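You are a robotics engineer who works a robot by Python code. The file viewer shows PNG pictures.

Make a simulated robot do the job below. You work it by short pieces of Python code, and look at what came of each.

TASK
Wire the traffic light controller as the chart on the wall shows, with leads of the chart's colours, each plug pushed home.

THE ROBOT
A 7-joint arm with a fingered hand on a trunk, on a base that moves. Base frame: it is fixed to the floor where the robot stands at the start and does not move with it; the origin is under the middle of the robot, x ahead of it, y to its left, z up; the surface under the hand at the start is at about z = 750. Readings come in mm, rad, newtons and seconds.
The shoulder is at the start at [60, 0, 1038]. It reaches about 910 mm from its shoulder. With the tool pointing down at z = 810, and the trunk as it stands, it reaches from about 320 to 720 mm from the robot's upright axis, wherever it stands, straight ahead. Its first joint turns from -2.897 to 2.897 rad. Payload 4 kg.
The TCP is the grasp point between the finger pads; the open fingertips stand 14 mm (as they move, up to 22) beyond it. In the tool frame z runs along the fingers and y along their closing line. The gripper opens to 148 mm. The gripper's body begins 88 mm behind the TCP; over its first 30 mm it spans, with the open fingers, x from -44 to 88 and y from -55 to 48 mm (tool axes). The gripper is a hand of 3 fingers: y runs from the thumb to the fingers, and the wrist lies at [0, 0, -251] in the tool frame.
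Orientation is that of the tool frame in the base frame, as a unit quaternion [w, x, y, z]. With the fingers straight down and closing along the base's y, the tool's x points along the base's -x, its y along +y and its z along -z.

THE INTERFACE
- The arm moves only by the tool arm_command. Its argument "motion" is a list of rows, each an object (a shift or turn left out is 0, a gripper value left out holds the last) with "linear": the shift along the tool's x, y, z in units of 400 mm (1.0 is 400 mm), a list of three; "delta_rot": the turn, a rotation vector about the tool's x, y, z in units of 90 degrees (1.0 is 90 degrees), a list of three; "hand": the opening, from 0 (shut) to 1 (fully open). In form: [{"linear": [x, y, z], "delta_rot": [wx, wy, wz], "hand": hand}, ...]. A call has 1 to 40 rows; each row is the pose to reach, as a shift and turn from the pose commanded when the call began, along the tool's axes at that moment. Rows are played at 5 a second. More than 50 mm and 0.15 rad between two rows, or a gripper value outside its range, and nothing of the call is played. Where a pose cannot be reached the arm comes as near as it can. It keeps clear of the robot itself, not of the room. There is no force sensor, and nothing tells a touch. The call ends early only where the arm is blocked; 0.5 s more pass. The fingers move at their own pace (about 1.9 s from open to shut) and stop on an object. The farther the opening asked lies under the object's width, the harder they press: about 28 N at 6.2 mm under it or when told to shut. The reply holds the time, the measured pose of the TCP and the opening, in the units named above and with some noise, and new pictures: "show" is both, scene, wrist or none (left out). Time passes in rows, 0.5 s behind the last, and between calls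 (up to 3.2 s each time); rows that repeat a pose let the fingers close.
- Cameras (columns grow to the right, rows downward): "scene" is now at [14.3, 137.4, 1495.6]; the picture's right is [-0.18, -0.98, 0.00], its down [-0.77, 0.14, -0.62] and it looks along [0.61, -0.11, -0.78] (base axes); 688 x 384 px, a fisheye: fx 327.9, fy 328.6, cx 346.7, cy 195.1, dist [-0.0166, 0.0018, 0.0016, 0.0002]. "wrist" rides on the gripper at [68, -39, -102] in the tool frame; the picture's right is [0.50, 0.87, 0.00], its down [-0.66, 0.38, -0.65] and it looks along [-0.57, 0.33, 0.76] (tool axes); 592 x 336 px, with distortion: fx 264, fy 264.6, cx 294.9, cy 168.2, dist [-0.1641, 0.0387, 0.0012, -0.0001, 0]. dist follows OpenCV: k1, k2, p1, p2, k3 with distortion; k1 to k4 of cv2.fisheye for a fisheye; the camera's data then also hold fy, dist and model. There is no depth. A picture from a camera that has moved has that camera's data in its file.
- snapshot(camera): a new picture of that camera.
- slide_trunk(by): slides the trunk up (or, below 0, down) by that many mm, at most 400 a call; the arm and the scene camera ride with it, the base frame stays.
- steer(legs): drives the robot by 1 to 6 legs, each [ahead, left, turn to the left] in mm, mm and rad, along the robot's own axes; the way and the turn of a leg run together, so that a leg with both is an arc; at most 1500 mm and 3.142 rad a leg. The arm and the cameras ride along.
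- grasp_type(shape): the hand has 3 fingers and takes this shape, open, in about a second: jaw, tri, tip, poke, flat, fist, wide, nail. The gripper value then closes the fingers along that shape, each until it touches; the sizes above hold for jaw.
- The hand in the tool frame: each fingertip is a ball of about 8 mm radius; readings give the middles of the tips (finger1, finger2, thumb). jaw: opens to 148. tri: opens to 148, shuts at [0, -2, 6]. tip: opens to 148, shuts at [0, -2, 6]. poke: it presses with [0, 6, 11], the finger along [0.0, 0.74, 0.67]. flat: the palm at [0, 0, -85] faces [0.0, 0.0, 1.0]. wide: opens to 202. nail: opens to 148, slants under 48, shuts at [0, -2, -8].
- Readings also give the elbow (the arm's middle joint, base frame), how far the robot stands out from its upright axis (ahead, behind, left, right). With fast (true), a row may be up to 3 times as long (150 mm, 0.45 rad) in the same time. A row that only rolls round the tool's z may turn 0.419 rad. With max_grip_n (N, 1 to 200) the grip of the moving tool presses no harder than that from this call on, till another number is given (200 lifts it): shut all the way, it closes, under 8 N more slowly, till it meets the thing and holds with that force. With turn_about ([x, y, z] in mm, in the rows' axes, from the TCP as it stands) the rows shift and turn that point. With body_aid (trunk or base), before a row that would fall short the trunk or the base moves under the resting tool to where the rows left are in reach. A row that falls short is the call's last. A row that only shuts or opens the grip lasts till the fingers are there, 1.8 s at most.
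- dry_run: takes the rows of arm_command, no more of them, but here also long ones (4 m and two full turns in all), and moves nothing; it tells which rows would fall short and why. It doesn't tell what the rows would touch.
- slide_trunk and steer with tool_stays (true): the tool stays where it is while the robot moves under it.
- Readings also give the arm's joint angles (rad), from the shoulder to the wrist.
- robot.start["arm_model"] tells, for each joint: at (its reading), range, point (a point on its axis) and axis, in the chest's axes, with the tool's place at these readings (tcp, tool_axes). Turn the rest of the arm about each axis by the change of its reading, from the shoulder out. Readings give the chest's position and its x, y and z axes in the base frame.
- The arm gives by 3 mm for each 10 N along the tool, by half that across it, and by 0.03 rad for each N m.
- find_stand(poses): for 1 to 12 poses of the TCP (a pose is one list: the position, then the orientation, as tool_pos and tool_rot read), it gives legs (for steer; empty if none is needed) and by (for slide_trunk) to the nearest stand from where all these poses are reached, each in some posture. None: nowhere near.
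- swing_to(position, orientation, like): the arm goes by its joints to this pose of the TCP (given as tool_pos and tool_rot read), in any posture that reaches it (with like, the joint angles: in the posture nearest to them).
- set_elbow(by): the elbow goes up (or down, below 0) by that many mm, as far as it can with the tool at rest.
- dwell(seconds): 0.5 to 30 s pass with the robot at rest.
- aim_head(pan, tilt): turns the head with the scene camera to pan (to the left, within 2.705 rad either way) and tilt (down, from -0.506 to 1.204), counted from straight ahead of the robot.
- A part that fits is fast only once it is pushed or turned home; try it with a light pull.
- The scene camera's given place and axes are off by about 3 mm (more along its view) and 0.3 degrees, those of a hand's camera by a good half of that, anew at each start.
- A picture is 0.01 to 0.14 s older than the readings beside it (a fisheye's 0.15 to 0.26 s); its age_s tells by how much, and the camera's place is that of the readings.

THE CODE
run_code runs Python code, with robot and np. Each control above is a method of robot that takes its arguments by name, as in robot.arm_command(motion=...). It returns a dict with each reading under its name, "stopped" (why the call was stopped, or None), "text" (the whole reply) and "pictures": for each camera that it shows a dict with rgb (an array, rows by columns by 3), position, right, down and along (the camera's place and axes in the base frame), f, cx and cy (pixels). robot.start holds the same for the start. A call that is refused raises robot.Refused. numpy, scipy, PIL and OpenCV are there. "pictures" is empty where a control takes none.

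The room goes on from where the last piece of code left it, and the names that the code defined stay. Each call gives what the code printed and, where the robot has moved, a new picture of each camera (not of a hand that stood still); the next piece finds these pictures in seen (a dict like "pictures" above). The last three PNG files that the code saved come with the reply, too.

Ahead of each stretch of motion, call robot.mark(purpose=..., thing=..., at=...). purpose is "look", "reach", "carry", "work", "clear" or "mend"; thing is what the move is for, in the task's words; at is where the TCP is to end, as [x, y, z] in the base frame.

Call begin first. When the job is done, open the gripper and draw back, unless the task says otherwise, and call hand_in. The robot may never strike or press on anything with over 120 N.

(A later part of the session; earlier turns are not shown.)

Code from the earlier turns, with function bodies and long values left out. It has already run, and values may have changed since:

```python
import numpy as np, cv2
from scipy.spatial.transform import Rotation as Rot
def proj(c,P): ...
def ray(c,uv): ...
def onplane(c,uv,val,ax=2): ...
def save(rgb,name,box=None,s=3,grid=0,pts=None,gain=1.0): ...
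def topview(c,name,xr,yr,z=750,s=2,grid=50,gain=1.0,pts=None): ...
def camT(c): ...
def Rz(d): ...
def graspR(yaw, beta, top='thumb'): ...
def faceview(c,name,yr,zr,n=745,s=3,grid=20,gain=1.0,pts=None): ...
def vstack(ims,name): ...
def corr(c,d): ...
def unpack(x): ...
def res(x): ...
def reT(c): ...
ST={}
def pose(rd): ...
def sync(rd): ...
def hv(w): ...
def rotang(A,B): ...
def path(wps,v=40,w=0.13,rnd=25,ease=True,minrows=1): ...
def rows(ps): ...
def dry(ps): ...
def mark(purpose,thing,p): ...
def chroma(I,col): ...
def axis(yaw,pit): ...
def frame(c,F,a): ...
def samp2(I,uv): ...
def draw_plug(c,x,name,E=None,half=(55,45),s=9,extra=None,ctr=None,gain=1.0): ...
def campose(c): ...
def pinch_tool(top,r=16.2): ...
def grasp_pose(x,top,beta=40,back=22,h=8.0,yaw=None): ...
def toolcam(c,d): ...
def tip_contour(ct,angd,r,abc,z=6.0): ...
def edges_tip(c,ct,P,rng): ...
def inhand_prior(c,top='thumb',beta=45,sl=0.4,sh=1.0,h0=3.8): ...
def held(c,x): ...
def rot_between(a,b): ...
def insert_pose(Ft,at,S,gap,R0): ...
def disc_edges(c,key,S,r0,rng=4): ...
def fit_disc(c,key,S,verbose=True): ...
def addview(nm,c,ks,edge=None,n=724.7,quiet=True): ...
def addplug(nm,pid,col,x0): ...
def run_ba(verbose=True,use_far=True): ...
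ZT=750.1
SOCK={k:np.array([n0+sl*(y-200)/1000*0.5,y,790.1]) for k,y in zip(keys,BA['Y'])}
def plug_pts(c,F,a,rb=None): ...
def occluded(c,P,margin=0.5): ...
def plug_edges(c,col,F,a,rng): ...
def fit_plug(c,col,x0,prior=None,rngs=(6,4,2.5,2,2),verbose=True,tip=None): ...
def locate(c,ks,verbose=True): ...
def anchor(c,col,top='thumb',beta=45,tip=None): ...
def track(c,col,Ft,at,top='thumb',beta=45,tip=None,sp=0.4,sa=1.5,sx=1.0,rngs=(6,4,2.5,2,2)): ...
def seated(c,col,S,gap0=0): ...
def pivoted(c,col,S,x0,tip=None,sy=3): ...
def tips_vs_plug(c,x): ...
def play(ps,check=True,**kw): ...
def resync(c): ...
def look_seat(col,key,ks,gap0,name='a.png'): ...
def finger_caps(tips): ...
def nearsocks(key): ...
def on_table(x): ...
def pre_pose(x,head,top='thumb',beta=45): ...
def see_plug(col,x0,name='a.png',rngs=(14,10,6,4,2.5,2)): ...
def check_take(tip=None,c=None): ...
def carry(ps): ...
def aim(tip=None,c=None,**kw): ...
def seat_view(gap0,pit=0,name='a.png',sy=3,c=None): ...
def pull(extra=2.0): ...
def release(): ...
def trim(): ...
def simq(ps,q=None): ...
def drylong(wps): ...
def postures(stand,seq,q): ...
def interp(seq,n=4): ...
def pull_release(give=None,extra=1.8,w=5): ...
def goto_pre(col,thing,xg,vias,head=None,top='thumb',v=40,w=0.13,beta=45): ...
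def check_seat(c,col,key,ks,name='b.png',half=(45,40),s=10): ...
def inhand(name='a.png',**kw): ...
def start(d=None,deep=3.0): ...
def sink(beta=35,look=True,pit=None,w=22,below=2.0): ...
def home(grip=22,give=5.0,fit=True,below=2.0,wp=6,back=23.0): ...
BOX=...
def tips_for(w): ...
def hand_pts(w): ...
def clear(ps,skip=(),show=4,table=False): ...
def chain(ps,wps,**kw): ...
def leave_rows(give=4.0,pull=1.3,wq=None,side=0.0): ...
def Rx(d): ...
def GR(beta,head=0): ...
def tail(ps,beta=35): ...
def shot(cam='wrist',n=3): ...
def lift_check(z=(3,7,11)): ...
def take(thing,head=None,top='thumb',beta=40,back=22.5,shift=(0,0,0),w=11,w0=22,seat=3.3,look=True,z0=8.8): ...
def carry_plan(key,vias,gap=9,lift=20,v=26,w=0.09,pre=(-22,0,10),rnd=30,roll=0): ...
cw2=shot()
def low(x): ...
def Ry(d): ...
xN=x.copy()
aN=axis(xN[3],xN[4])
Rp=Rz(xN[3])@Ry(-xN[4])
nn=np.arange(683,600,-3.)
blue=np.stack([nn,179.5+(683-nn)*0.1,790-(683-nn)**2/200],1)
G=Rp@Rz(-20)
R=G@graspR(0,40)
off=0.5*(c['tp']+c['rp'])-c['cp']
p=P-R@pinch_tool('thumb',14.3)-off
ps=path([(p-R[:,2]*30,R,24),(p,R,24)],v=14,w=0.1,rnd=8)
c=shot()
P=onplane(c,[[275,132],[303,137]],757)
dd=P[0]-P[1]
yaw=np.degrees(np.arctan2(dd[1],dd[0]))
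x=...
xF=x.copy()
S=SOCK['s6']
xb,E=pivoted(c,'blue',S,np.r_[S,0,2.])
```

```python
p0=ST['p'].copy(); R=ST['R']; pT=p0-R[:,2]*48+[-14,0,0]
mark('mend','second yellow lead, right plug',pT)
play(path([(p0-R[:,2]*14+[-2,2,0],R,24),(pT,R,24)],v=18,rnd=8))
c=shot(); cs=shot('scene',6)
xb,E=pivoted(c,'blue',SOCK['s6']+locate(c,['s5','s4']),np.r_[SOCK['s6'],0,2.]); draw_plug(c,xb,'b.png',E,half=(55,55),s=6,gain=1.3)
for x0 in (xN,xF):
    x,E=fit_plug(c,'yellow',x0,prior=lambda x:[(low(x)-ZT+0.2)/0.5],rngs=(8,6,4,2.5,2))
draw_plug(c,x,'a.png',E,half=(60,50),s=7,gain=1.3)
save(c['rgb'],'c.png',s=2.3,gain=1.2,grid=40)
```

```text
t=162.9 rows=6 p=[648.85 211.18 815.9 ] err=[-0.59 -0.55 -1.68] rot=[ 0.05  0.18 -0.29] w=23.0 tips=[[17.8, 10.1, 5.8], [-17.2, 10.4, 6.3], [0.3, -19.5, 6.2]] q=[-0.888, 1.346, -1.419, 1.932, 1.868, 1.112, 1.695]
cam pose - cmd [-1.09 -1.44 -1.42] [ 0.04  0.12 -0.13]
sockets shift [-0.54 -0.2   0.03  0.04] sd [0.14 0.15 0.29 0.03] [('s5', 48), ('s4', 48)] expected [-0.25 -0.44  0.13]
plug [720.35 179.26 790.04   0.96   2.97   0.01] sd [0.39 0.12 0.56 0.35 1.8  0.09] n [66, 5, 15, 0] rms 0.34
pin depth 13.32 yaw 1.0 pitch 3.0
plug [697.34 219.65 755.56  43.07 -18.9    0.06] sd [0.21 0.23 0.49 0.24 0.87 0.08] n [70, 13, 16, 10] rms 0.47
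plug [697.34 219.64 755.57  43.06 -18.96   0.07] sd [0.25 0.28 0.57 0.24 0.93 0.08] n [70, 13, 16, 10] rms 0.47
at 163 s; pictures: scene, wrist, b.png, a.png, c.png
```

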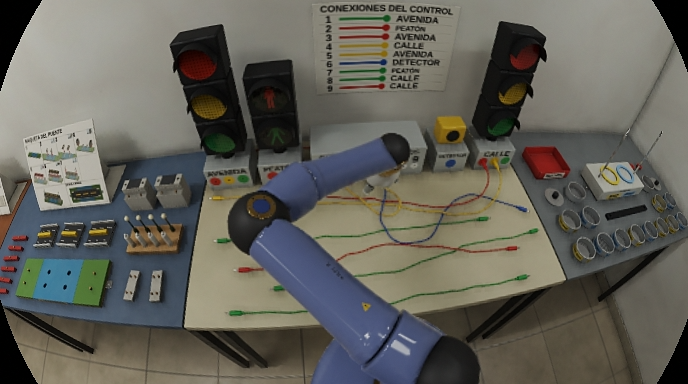

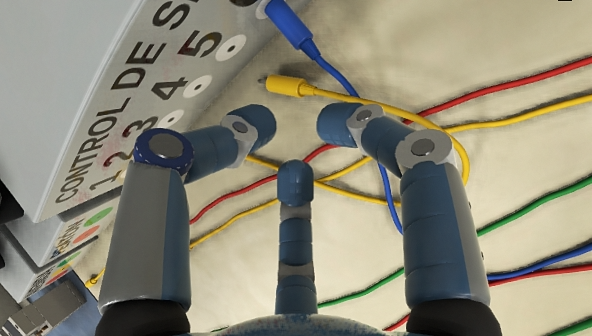

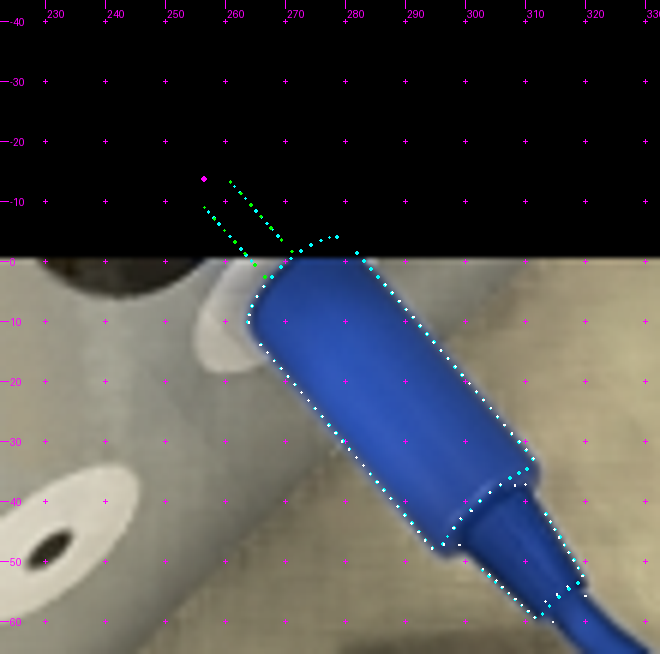

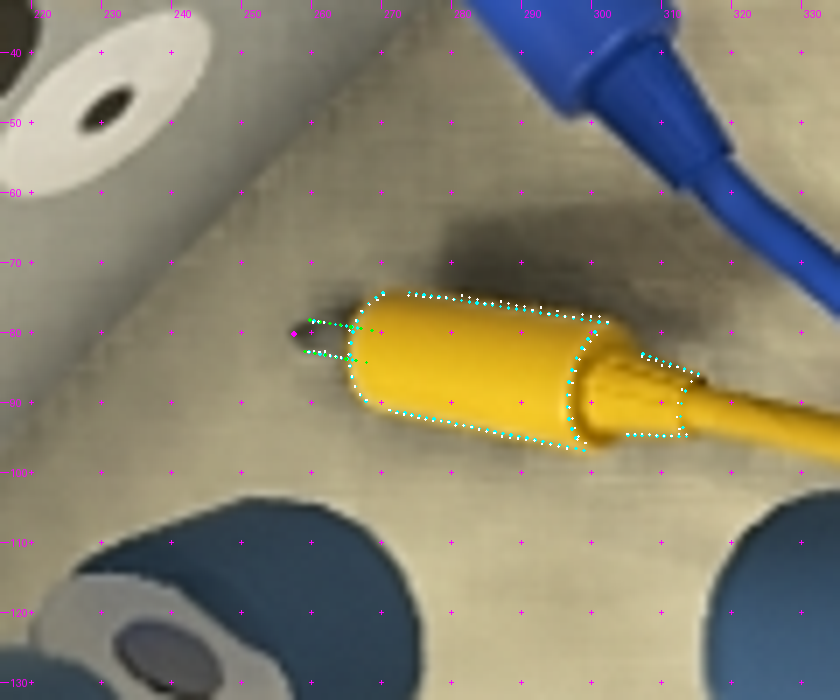

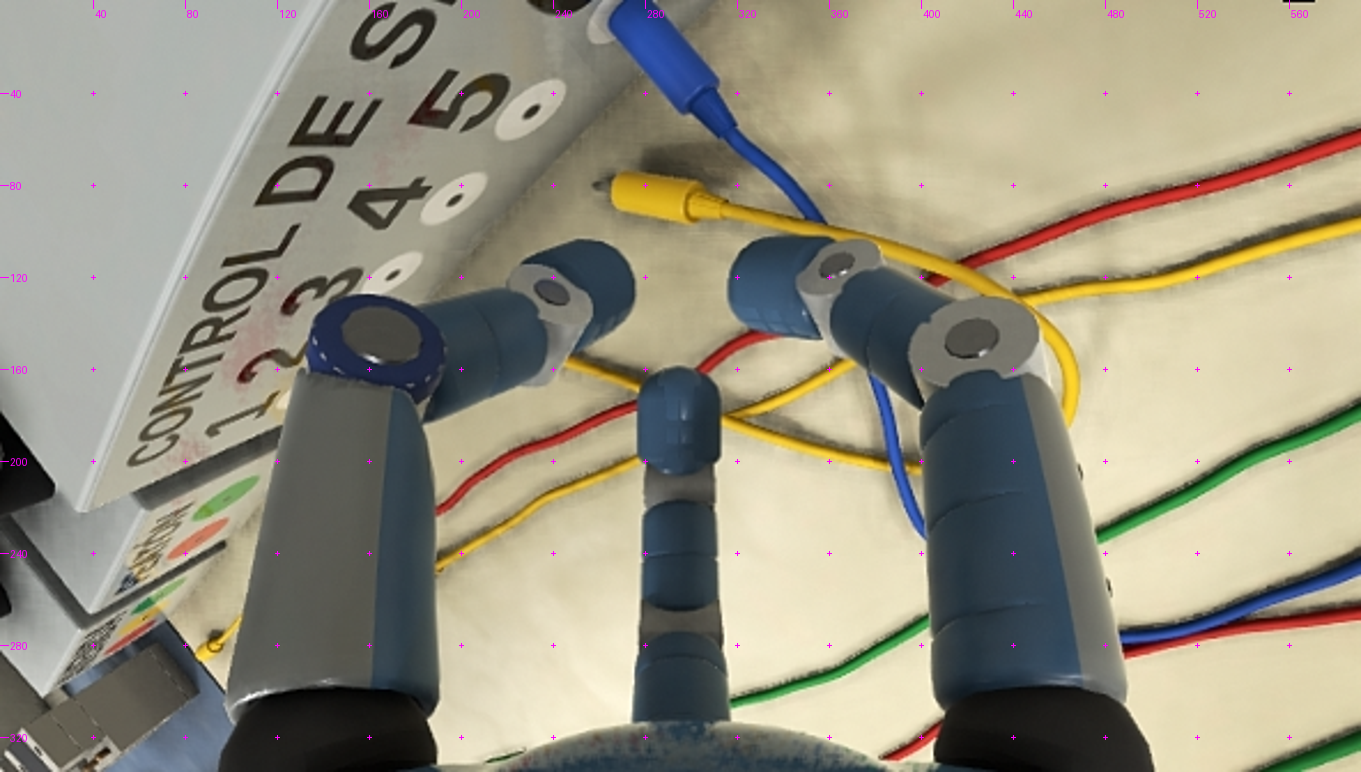

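```python
save(cs['rgb'],'b.png',(345,165,415,235),s=14,gain=1.4,grid=5)
save(c['rgb'],'a.png',(300,40,500,240),s=5,gain=1.2,grid=10)
```

```text
at 163 s; pictures: b.png, a.png
```

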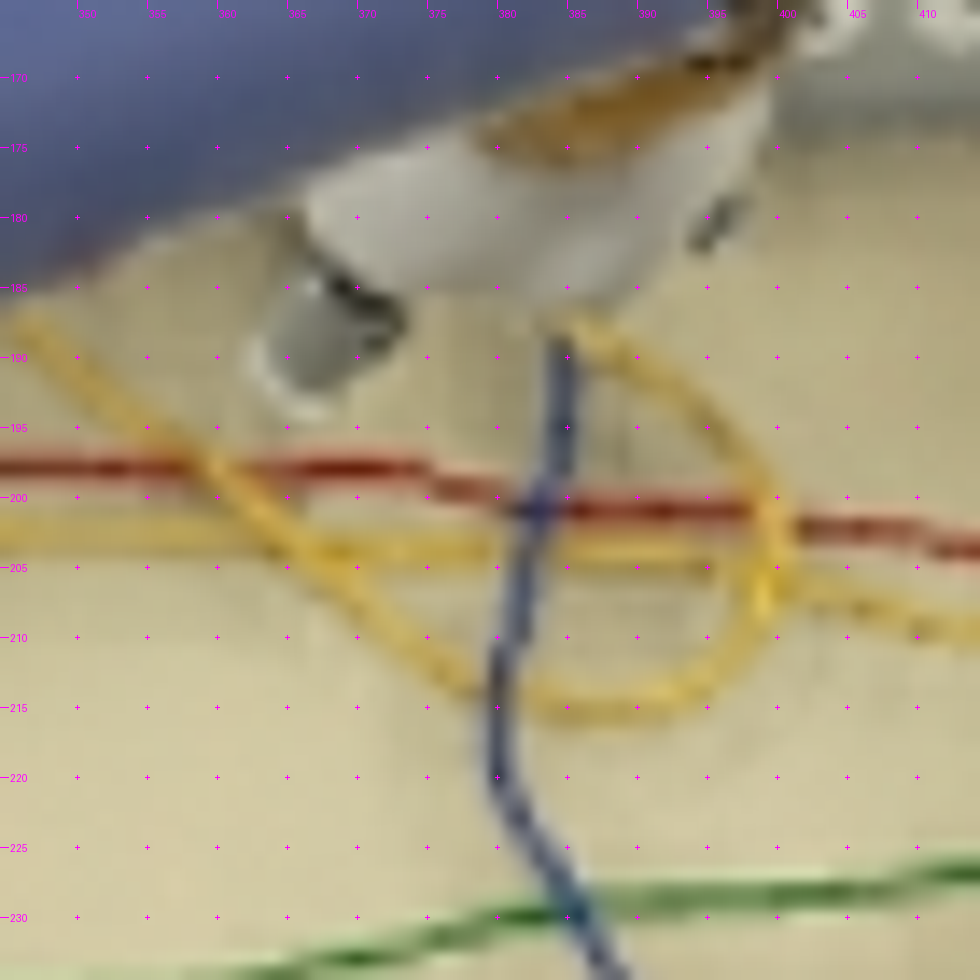

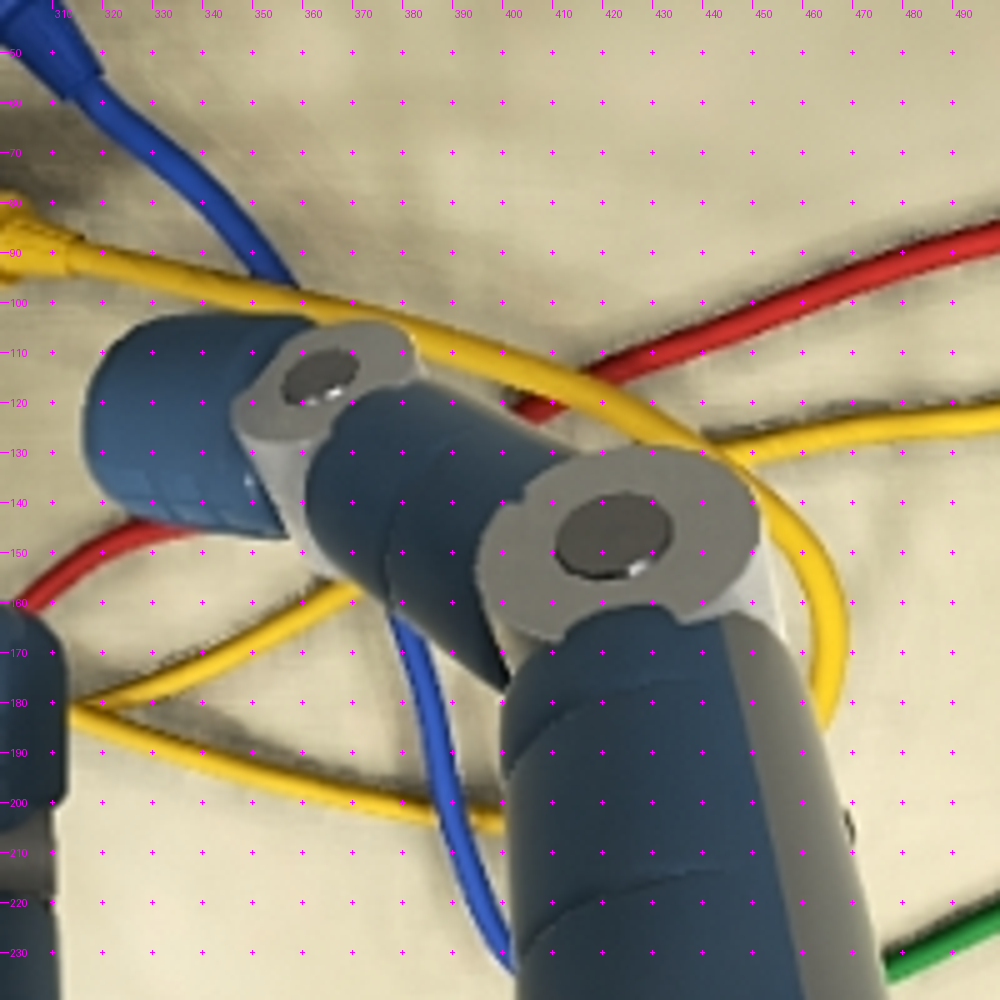

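```python
def densify(P,n=12):
    P=np.array(P,float); return np.concatenate([np.linspace(P[i],P[i+1],n,endpoint=False) for i in range(len(P)-1)]+[P[-1:]])
def curve3d(ca,A,cb,B,zr=(750,800)):
    B=densify(B); out=[]
    for uv in A:
        zs=np.arange(*zr,0.5); P=np.array([onplane(ca,[uv],z)[0] for z in zs]); q=proj(cb,P)
        d=np.linalg.norm(q[:,None]-B[None],axis=2).min(1); k=d.argmin(); ok=zs[d<d[k]+0.6]
        out.append(P[k]); print(uv,P[k],'res',round(d[k],2),'z range',ok.min(),ok.max())
    return np.array(out)
Ys=[[384.5,187.3],[387,188.8],[390,191],[393,193],[396,196],[398.5,199.5],[399.6,203],[399,207.5],[397.5,211],[394,213.8],[390,215.2],[386,215.2],[382,214.5]]
Yw=[[360,100],[380,105],[400,111.5],[420,119],[440,131],[455,142.5],[463,155],[465.5,167],[464,180]]
Y3=curve3d(c,Yw,cs,Ys)
Bs=[[384.5,189],[384.5,195],[383,201],[381.7,207],[380.2,213],[380,219],[381.5,223],[385,229]]
B3=curve3d(c,[[379,163],[385,180],[388,195],[392,210],[401,231]],cs,Bs)
print(proj(cs,xN[:3]), xF, x[:3]-axis(x[3],x[4])*38)
```

```text
[360, 100] [649.34 175.29 776.5 ] res 0.11 z range 774.0 779.5
[380, 105] [640.27 167.77 777.  ] res 0.04 z range 774.5 779.5
[400, 111.5] [630.83 160.81 778.  ] res 0.02 z range 775.5 780.5
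[420, 119] [620.82 154.18 777.  ] res 0.1 z range 774.5 780.5
[440, 131] [608.71 148.75 776.5 ] res 0.09 z range 773.0 780.5
[455, 142.5] [596.61 144.89 771.  ] res 0.03 z range 754.5 777.5
[463, 155] [590.17 145.31 778.  ] res 0.6 z range 766.0 784.5
[465.5, 167] [585.73 147.93 784.  ] res 0.31 z range 772.0 790.0
[464, 180] [584.6  152.56 795.  ] res 0.07 z range 771.0 799.5
[379, 163] [607.85 191.28 759.5 ] res 0.01 z range 750.0 790.0
[385, 180] [592.89 196.47 751.  ] res 0.26 z range 750.0 790.5
[388, 195] [581.77 201.11 750.5 ] res 0.15 z range 750.0 787.5
[392, 210] [571.93 203.96 755.  ] res 0.06 z range 750.0 779.0
[401, 231] [554.8  206.92 757.  ] res 0.11 z range 754.5 762.5
[[367.6  181.62]] [703.44 226.14 755.93  48.52  -8.85   0.31] [671.08 195.1  767.92]
at 163 s; pictures: none, as the robot has not moved
```

```python
cP=c; R=graspR(35,45); Pc=np.array([628,159,777.]); off=np.array([-1,-1,-1.6])
pg=Pc-[0,0,1.5]-R@pinch_tool('thumb',9.5)-off; pB=pg-R[:,2]*14+[0,0,14]
ps=path([(pB+[0,10,8],R,22),(pB,R,22)],v=22,w=0.11,rnd=15); clear(ps)
mark('mend','second yellow lead, cord behind the right plug',pg); play(ps)
c=shot(); im=save(c['rgb'],'a.png',(230,40,430,240),s=5,gain=1.2,grid=10,pts=proj(c,Y3[:6]))
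```

```text
clear: [(31.8, 's6', 'f1.0', 0), (42.9, 'CTL', 'th.2', 0), (122.1, 'DET', 'cam', 7), (136.2, 'btn', 'cam', 7)]
t=165.1 rows=8 p=[620.66 152.08 806.7 ] err=[ 0.5  -1.73 -1.9 ] rot=[ 0.06 -0.11 -0.02] w=21.4 tips=[[16.7, 9.1, 5.4], [-16.5, 10.1, 5.8], [0.7, -19.2, 6.4]] q=[-0.475, 1.325, -1.248, 1.993, 2.142, 1.607, 0.958]
cam pose - cmd [-0.98 -1.71 -2.28] [ 0.05  0.14 -0.04]
at 165 s; pictures: scene, wrist, a.png
```

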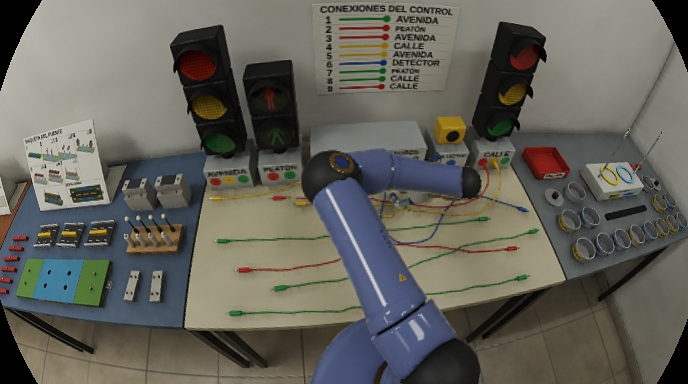

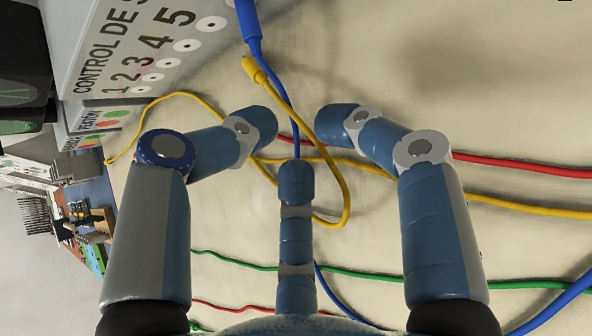

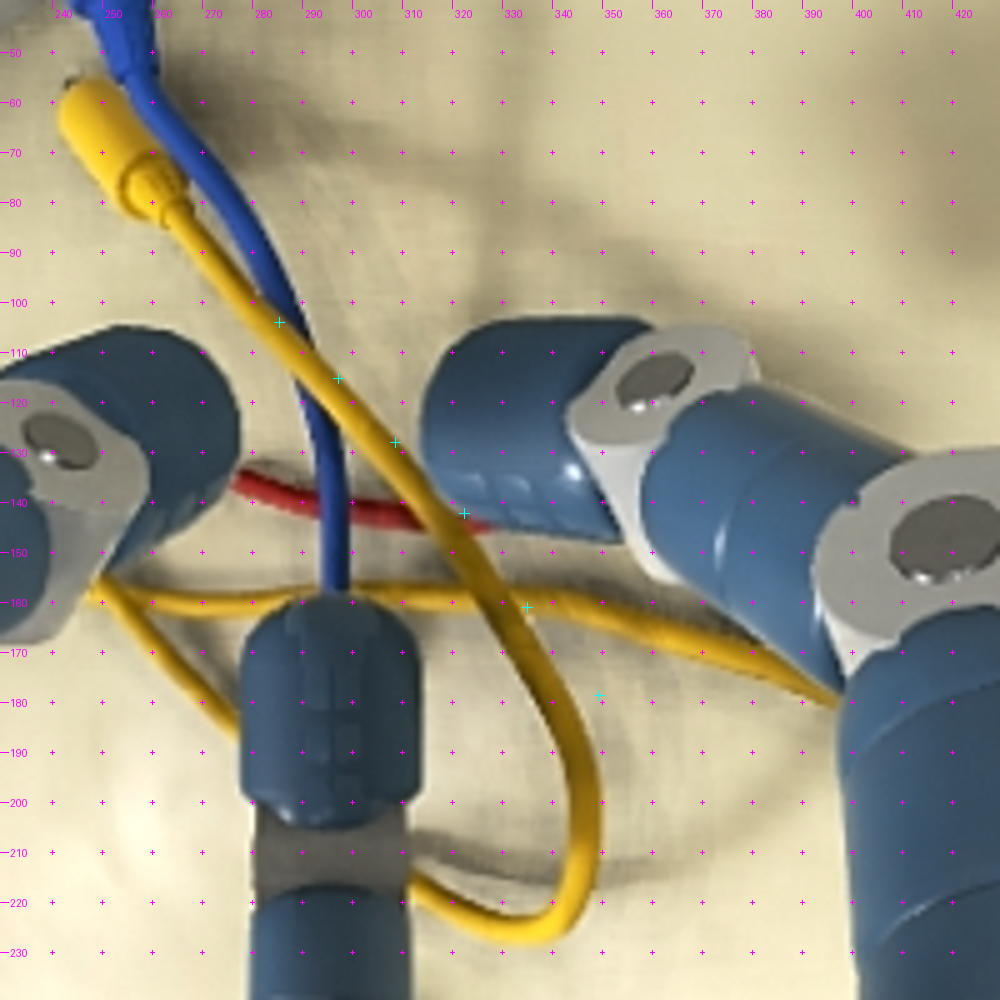

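```python
Yw2=[[264,82.5],[280,100],[291,112],[303,125],[317,142.5],[329,160],[341,180],[346.5,195],[346.5,210],[342,222]]
Y4=curve3d(cP,Yw[:7],c,Yw2)
```

```text
[360, 100] [649.35 175.06 778.5 ] res 0.06 z range 778.0 779.0
[380, 105] [640.49 167.53 780.5 ] res 0.3 z range 780.0 782.0
[400, 111.5] [631.26 160.72 781.5 ] res 0.31 z range 781.0 782.0
[420, 119] [622.03 154.29 783.5 ] res 0.48 z range 782.0 784.0
[440, 131] [610.28 149.06 782.5 ] res 0.36 z range 781.5 783.0
[455, 142.5] [599.88 145.61 781.  ] res 0.5 z range 780.0 782.0
[463, 155] [590.17 145.31 778.  ] res 0.08 z range 777.5 778.5
at 165 s; pictures: none, as the robot has not moved
```

```python
Pc=np.array([628,158.5,782.]); off=0.5*(c['tp']+c['rp'])-c['cp']; R=graspR(35,45)
pg=Pc-[0,0,1.2]-R@pinch_tool('thumb',9.0)-off
mark('mend','second yellow lead, cord behind the right plug',pg)
play(path([(pg+[0,0,1],R,22)],v=14)+[(pg,R,0)],max_grip_n=9)
c=shot(); save(c['rgb'],'a.png',(230,40,400,210),s=5,gain=1.2,grid=10)
```

```text
t=166.6 rows=5 p=[625.45 159.37 788.2 ] err=[-1.92 -0.24 -2.12] rot=[-0.    0.07 -0.09] w=4.5 tips=[[10.6, 5.1, 6.9], [-10.2, 6.0, 5.9], [0.1, -10.9, 6.4]] q=[-0.473, 1.344, -1.208, 1.97, 2.175, 1.573, 0.955]
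cam pose - cmd [-0.63 -1.62 -0.57] [0.07 0.11 0.01]
at 167 s; pictures: scene, wrist, a.png
```

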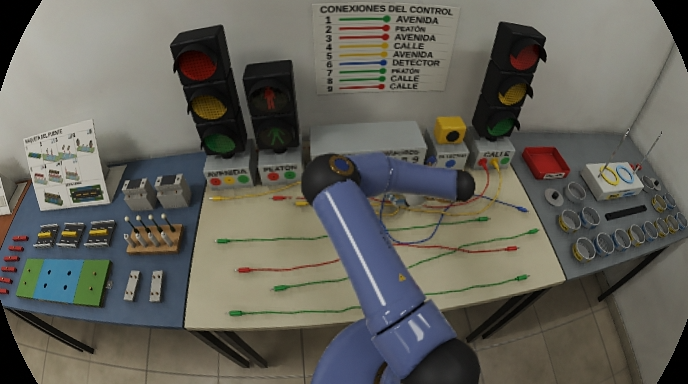

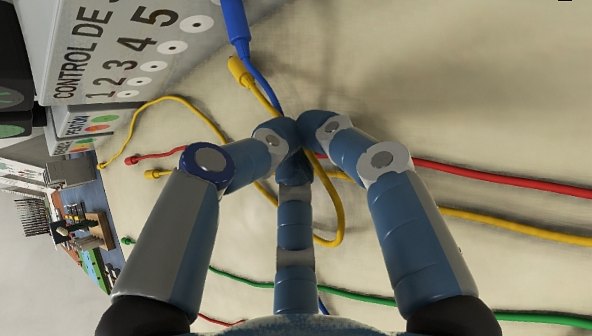

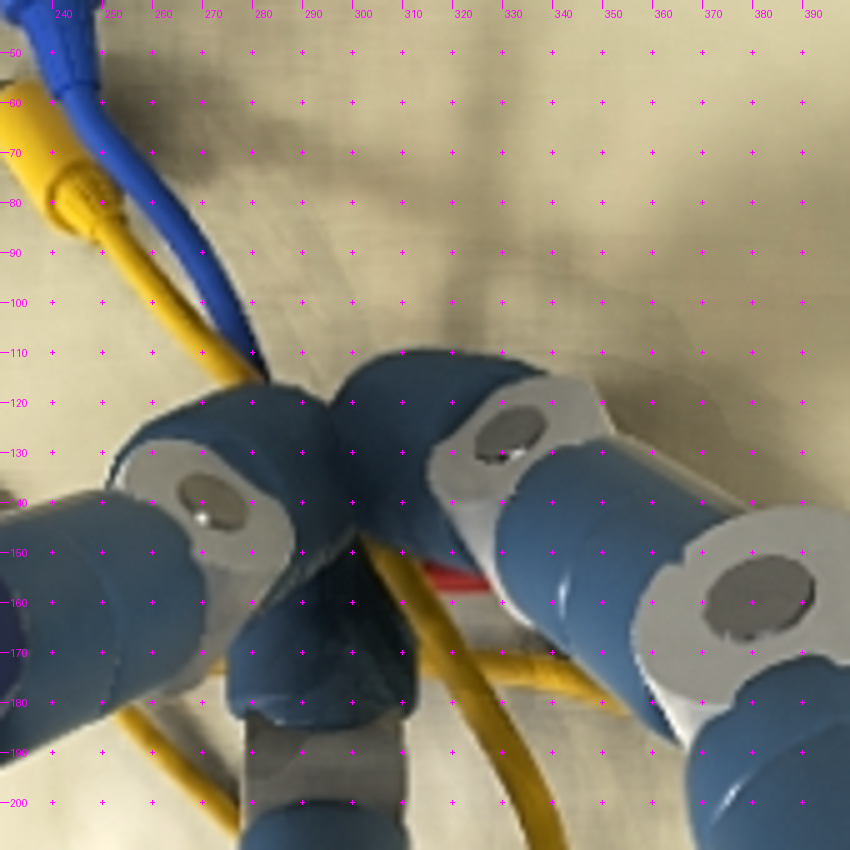

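```python
p0=ST['p'].copy(); R=ST['R']; pT=p0+[4,-45,72]
mark('mend','second yellow lead, right plug',pT)
play(path([(p0+[-4,-2,45],R,0),(pT,graspR(38,42),0)],v=20,rnd=20))
c=shot(); cs=shot('scene',4); save(c['rgb'],'a.png',(150,0,450,250),s=4,gain=1.2,grid=10)
```

```text
t=168.9 rows=7 p=[630.02 113.76 860.5 ] err=[-1.36 -0.85 -1.82] rot=[-0.26  0.07 -0.24] w=0.0 tips=[[5.5, 3.0, 8.3], [-7.1, 2.7, 7.2], [-0.5, -5.6, 6.9]] q=[-0.344, 1.253, -1.302, 1.88, 2.033, 1.698, 0.958]
cam pose - cmd [-1.63 -1.37 -1.92] [-0.23  0.27 -0.2 ]
at 169 s; pictures: scene, wrist, a.png
```

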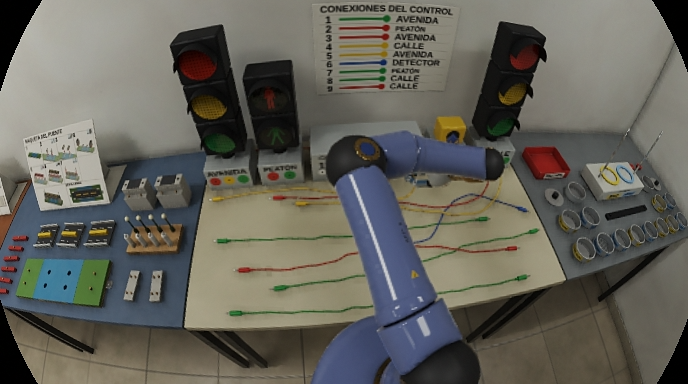

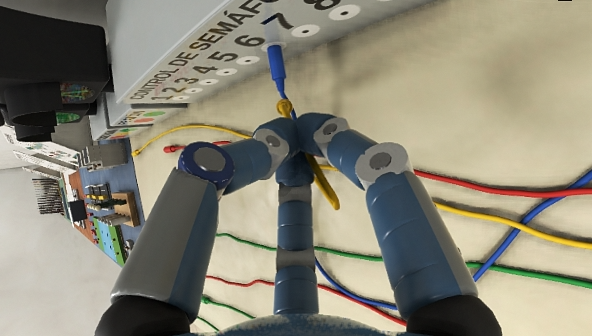

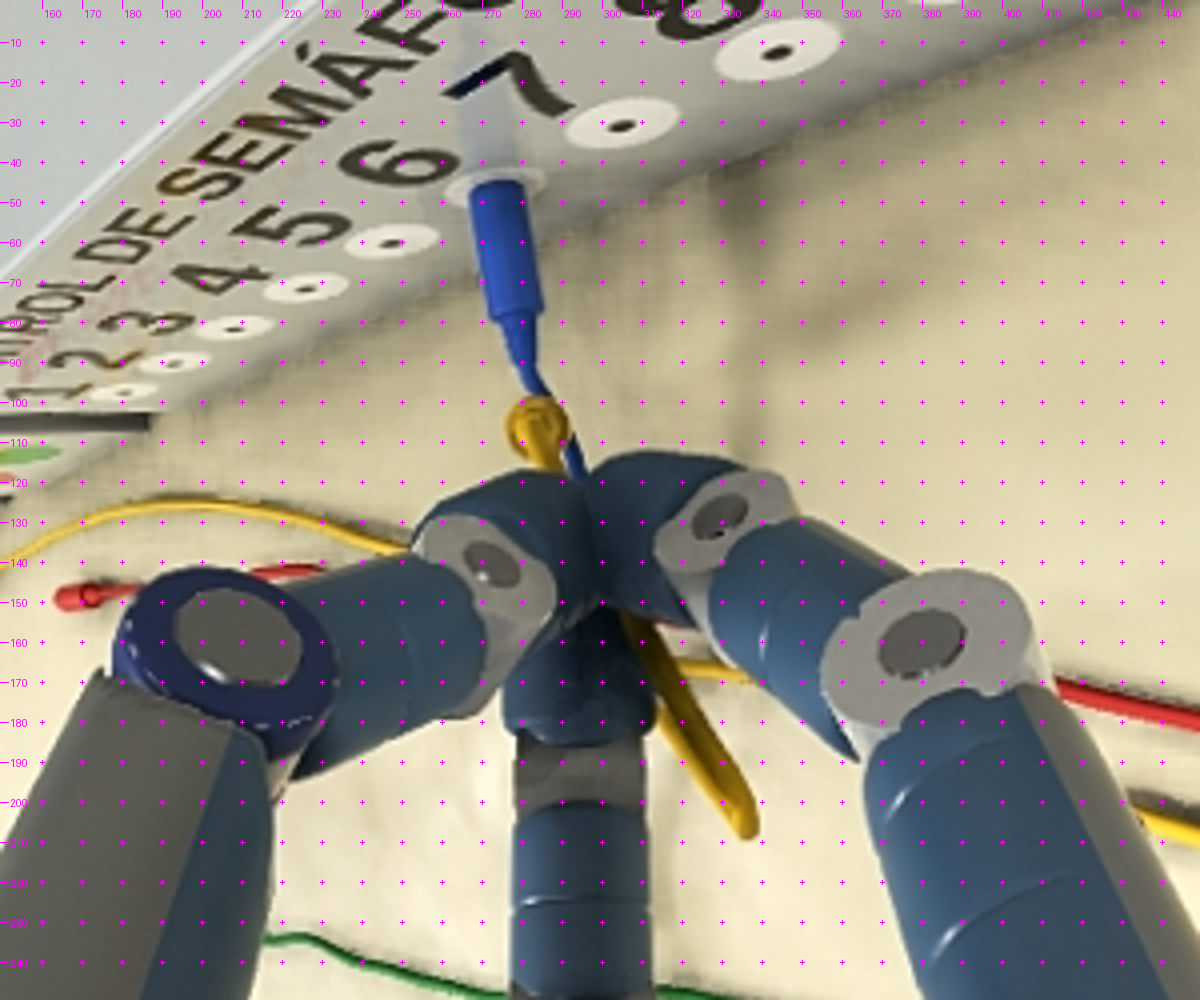

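```python
d=ray(c,[[283.6,105.8]])[0]; o=np.array(c['position']); Prear=o+d*204; print(Prear,d,np.degrees(np.arctan2(d[1],d[0])),np.degrees(np.arcsin(d[2])))
print('pinch',c['tp']+c['tR']@[0,0,7], 'tip',Prear+d*42)
save(c['rgb'],'a.png',(265,85,305,130),s=18,gain=1.3,grid=5)
```

```text
[664.33 161.84 808.09] [ 0.16  0.65 -0.74] 76.33353988693528 -47.89686475283218
pinch [633.83 116.41 855.68] tip [670.98 189.2  776.92]
at 169 s; pictures: a.png
```

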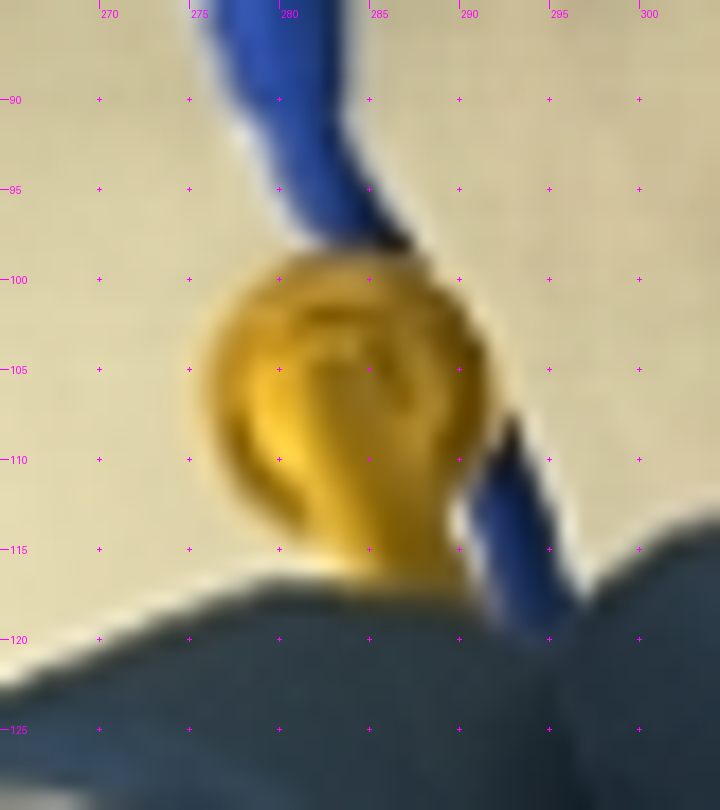

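```python
R=graspR(30,42); f=lambda P:np.array(P,float)-R@[0,0,7]+[1.4,1.2,1.9]
ps=path([(f([636,66,853]),R,0),(f([626,54,820]),R,0),(f([598,44,770]),R,0)],v=18,rnd=18); clear(ps,table=True)
mark('mend','second yellow lead, right plug',ps[-1][0]); play(ps)
c=shot(); topview(c,'b.png',(520,730),(-40,260),z=755,s=3.5,grid=20,gain=1.2)
```

```text
clear: [(11.1, 'table', 'f1.0', 10), (71.8, 'CTL', 'th.0', 2), (90.1, 'DET', 'f1.1', 4), (94.5, 's6', 'f2.0', 0)]
t=171.4 rows=11 p=[594.33  41.69 774.7 ] err=[-0.56 -0.91 -1.88] rot=[-0.15 -0.19 -0.2 ] w=0.0 tips=[[5.5, 3.0, 8.3], [-7.1, 2.7, 7.2], [-0.5, -5.6, 6.9]] q=[-0.155, 1.384, -1.161, 1.897, 2.166, 1.677, 0.822]
cam pose - cmd [-0.27 -0.72 -3.19] [-0.03 -0.1  -0.07]
at 171 s; pictures: scene, wrist, b.png
```

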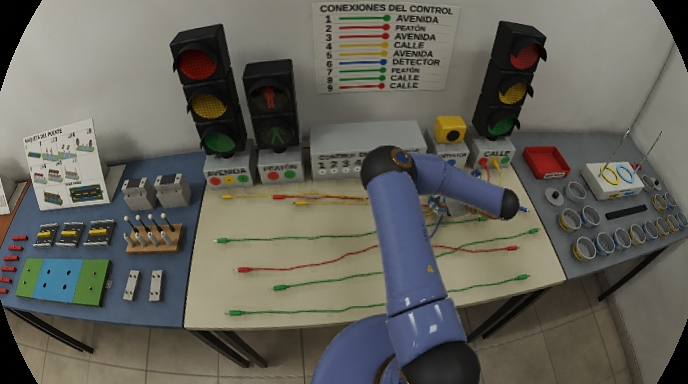

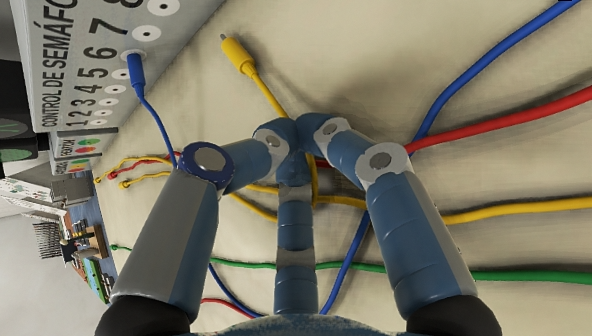

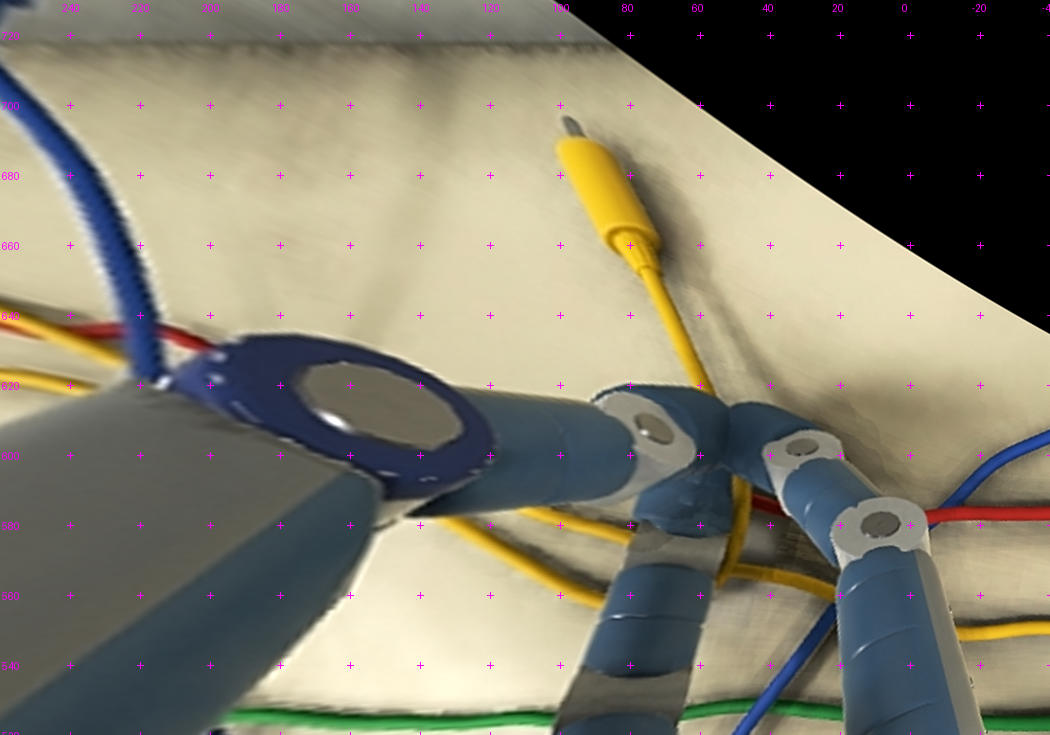

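```python
xg=np.array([685,92,756,28,0.]); pB,Rg=pre_pose(xg,28,beta=42)
p0=ST['p'].copy(); ps=[(p0+[0,0,1],ST['R'],22)]; ps+=chain(ps,[(p0+[18,9,22],Rg,22),(pB,Rg,22)],v=18,rnd=12)
mark('reach','second yellow lead, right plug',pB); play(ps)
c,x=see_plug('yellow',xg); cs=shot('scene',5); topview(cs,'b.png',(280,760),(-320,760),z=753,s=1.3,grid=50,gain=1.3)
```

```text
t=174.0 rows=8 p=[650.79  73.34 791.8 ] err=[-2.45 -1.78 -2.14] rot=[-0.06 -0.07 -0.1 ] w=22.0 tips=[[17.3, 10.0, 5.8], [-15.9, 10.5, 6.3], [-0.4, -19.3, 6.3]] q=[-0.255, 1.353, -1.168, 1.813, 2.197, 1.543, 0.99]
cam pose - cmd [-1.92 -1.75 -2.55] [-0.07  0.11  0.14]
plug [679.87  85.93 755.91  33.68  -0.05  -0.02] sd [0.19 0.31 0.4  0.58 0.7  0.12] n [23, 13, 0, 18] rms 0.34
at 174 s; pictures: scene, wrist, a.png, b.png
```

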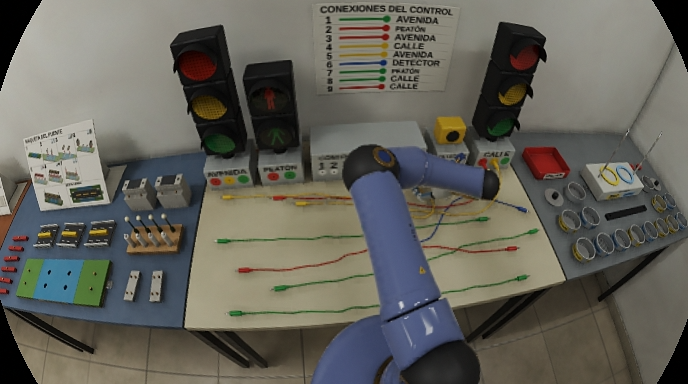

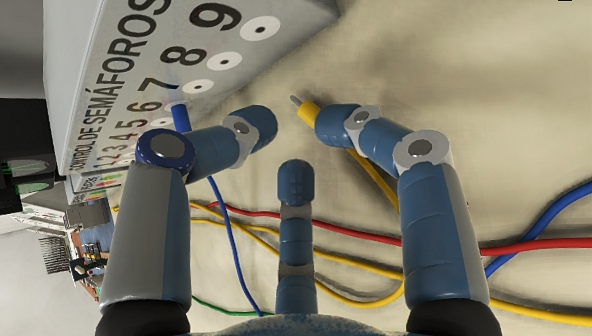

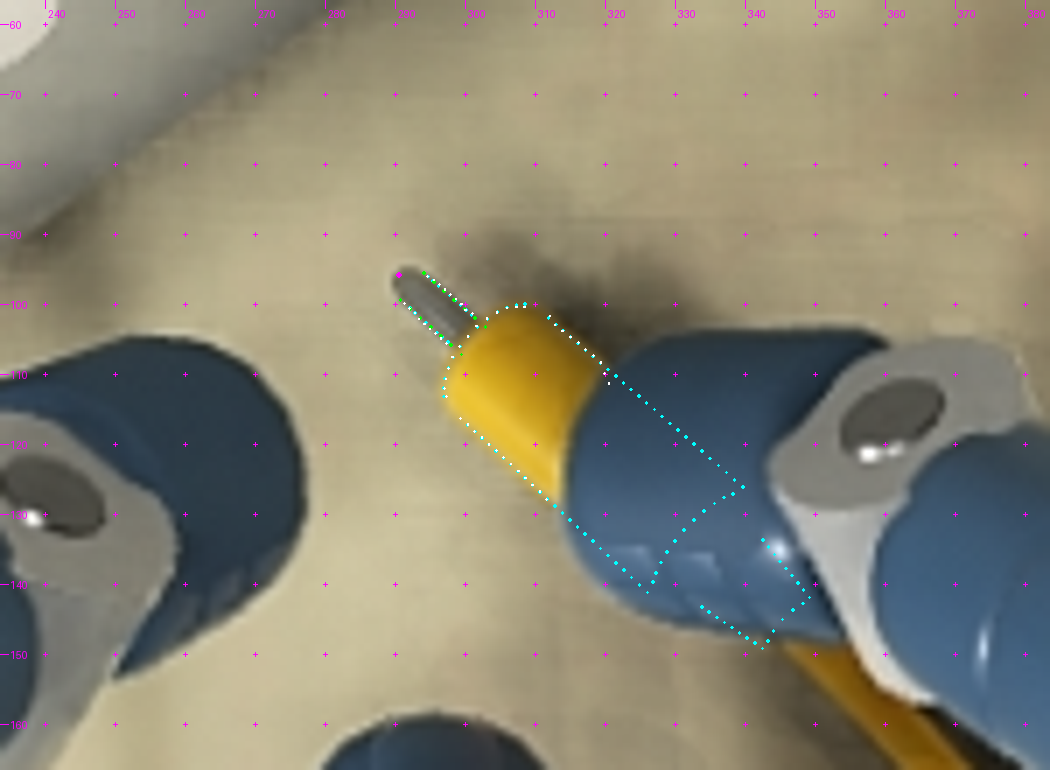

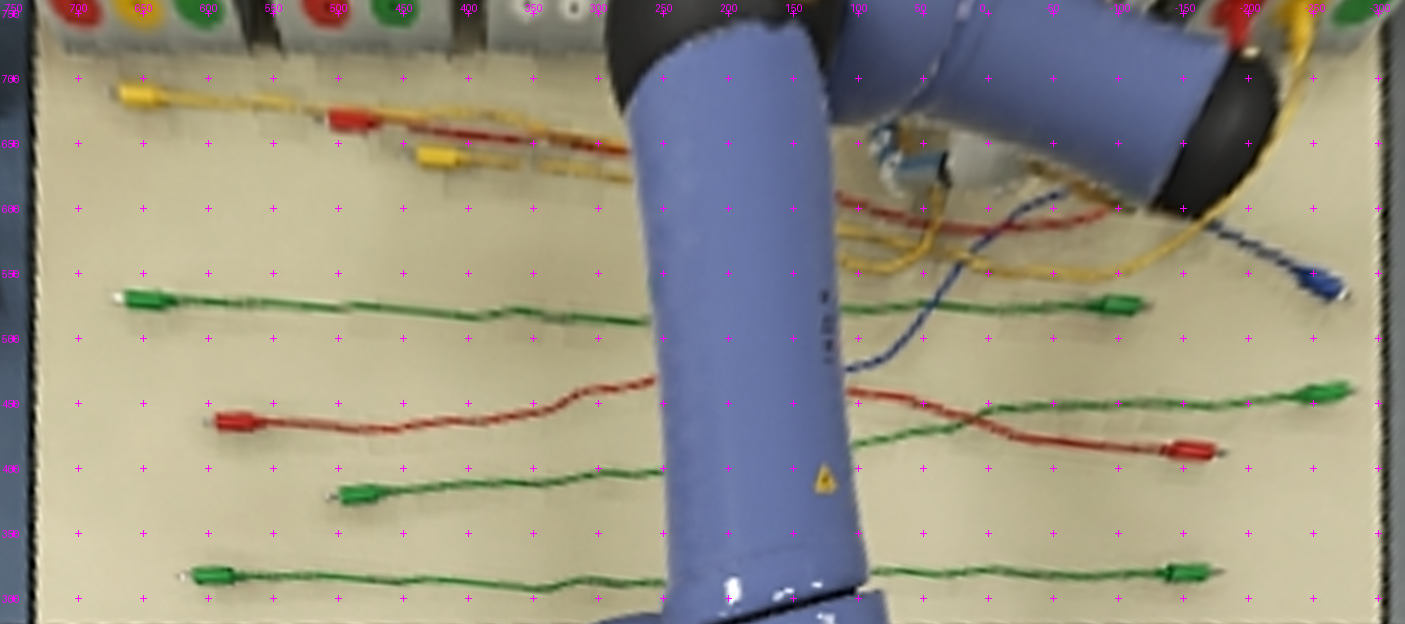

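```python
cG=c
ims=[]
for nm,cc in (('cP',cP),('cw2',cw2),('now',c)):
    ims.append(faceview(cc,None,(20,400),(835,875),n=721.3,s=3.5,grid=10,gain=1.1))
vstack(ims,'a.png')
print({k:(np.round(globals()[k]['position']),np.round(globals()[k]['along'],2)) for k in ['WA','WB','WC','WD','WE','WF','WG','WH','WI','WJ','WK','WL','WM','WN','WO','WP','WQ','WR','WS','WT','WU','WV','WW','W3','W1']})
```

```text
{'WA': (array([576., 463., 935.]), array([ 0.58,  0.35, -0.74])), 'WB': (array([599., 512., 883.]), array([ 0.56,  0.37, -0.74])), 'WC': (array([597., 529., 863.]), array([ 0.57,  0.37, -0.74])), 'WD': (array([583., 518., 911.]), array([ 0.57,  0.37, -0.74])), 'WE': (array([600., 511., 882.]), array([ 0.55,  0.39, -0.74])), 'WF': (array([599., 527., 864.]), array([ 0.56,  0.38, -0.74])), 'WG': (array([599., 529., 863.]), array([ 0.56,  0.39, -0.74])), 'WH': (array([585., 519., 912.]), array([ 0.55,  0.39, -0.74])), 'WI': (array([621., 485., 895.]), array([-0.56,  0.31, -0.77])), 'WJ': (array([622., 501., 870.]), array([-0.56,  0.31, -0.77])), 'WK': (array([621., 501., 866.]), array([-0.57,  0.31, -0.76])), 'WL': (array([622., 502., 910.]), array([-0.57,  0.31, -0.76])), 'WM': (array([628., 114., 900.]), array([ 0.31,  0.57, -0.76])), 'WN': (array([640., 111., 901.]), array([ 0.31,  0.57, -0.76])), 'WO': (array([646., 111., 902.]), array([ 0.31,  0.57, -0.76])), 'WP': (array([645., 111., 901.]), array([ 0.31,  0.57, -0.76])), 'WQ': (array([618., 112., 886.]), array([ 0.46,  0.56, -0.68])), 'WR': (array([615., 112., 882.]), array([ 0.49,  0.56, -0.66])), 'WS': (array([624., 110., 887.]), array([ 0.43,  0.57, -0.7 ])), 'WT': (array([629., 111., 889.]), array([ 0.43,  0.57, -0.7 ])), 'WU': (array([636., 110., 888.]), array([ 0.43,  0.57, -0.7 ])), 'WV': (array([634., 111., 885.]),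 array([ 0.43,  0.57, -0.7 ])), 'WW': (array([614., 112., 911.]), array([ 0.43,  0.57, -0.7 ])), 'W3': (array([ 246.,  -89., 1183.]), array([ 0.64,  0.12, -0.76])), 'W1': (array([ 225., -224., 1182.]), array([ 0.56,  0.33, -0.76]))}
at 174 s; pictures: a.png
```

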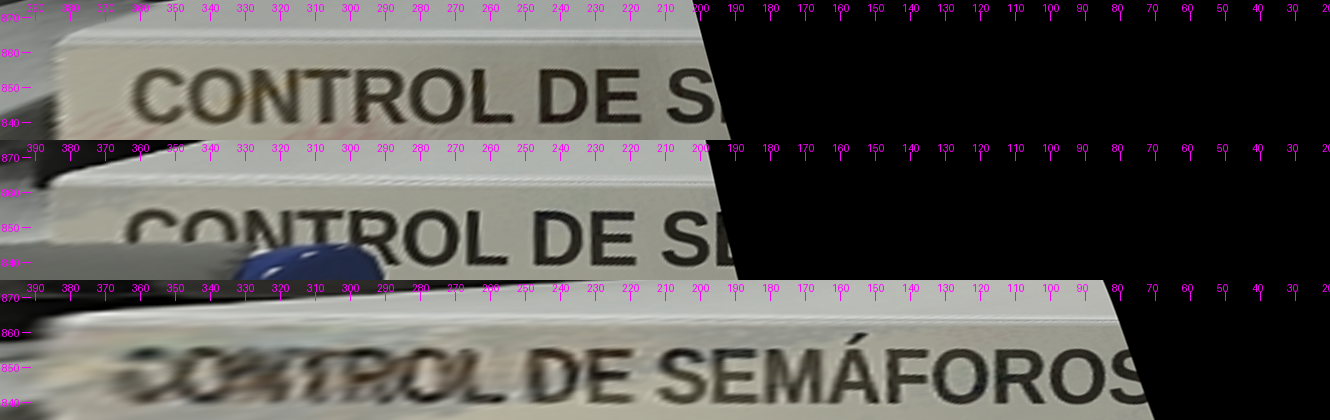

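```python
BOX['CTL']=(721,855,44,385,750,865)
print(onplane(c,[[338,12]],721.3,0))
x=take('second yellow lead, right plug')
print(lift_check())
```

```text
[[721.3   43.48 756.76]]
t=176.5 rows=7 p=[662.41  73.02 767.5 ] err=[-1.11 -2.49 -0.43] rot=[-0.21  0.03 -0.11] w=11.1 tips=[[12.7, 6.5, 5.6], [-12.3, 6.4, 6.5], [-0.1, -12.7, 6.1]] q=[-0.176, 1.407, -1.11, 1.695, 2.206, 1.576, 0.927]
cam pose - cmd [-1.12 -1.05 -0.05] [-0.08  0.11 -0.1 ]
plug [681.35  86.6  755.99  32.8    0.24   0.24] sd [0.15 0.38 0.45 0.4  0.58 0.1 ] n [42, 8, 13, 14] rms 0.46
in hand: front 22.4 ahead of pinch, lat -0.1, up -2.7, yaw -0.8, pitch 0.4
  tip behind front 22.2 offset [  6.84 -10.63   3.41] dist 13.1
  tip behind front 21.8 offset [-6.71 10.39  2.9 ] dist 12.7
  tip behind front 9.6 offset [-0.24  0.24 17.71] dist 17.7
t=177.6 rows=3 p=[663.32  74.31 776.4 ] err=[-0.2  -1.19 -2.53] rot=[-0.2   0.07 -0.19] w=11.0 tips=[[13.1, 7.1, 7.3], [-12.2, 7.5, 6.3], [-0.1, -12.7, 6.1]] q=[-0.185, 1.396, -1.136, 1.703, 2.197, 1.592, 0.942]
cam pose - cmd [-2.06 -1.48 -3.2 ] [-0.04  0.22 -0.12]
plug [679.4   85.31 760.58  34.22  -2.72   0.15] sd [0.22 0.66 0.77 0.62 0.97 0.13] n [43, 9, 13, 18] rms 0.52
in hand: front 21.6 ahead of pinch, lat -0.8, up -4.7, yaw 0.7, pitch -2.5
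plug height over table 4.5
True
at 178 s; pictures: scene, wrist, a.png, b.png
```

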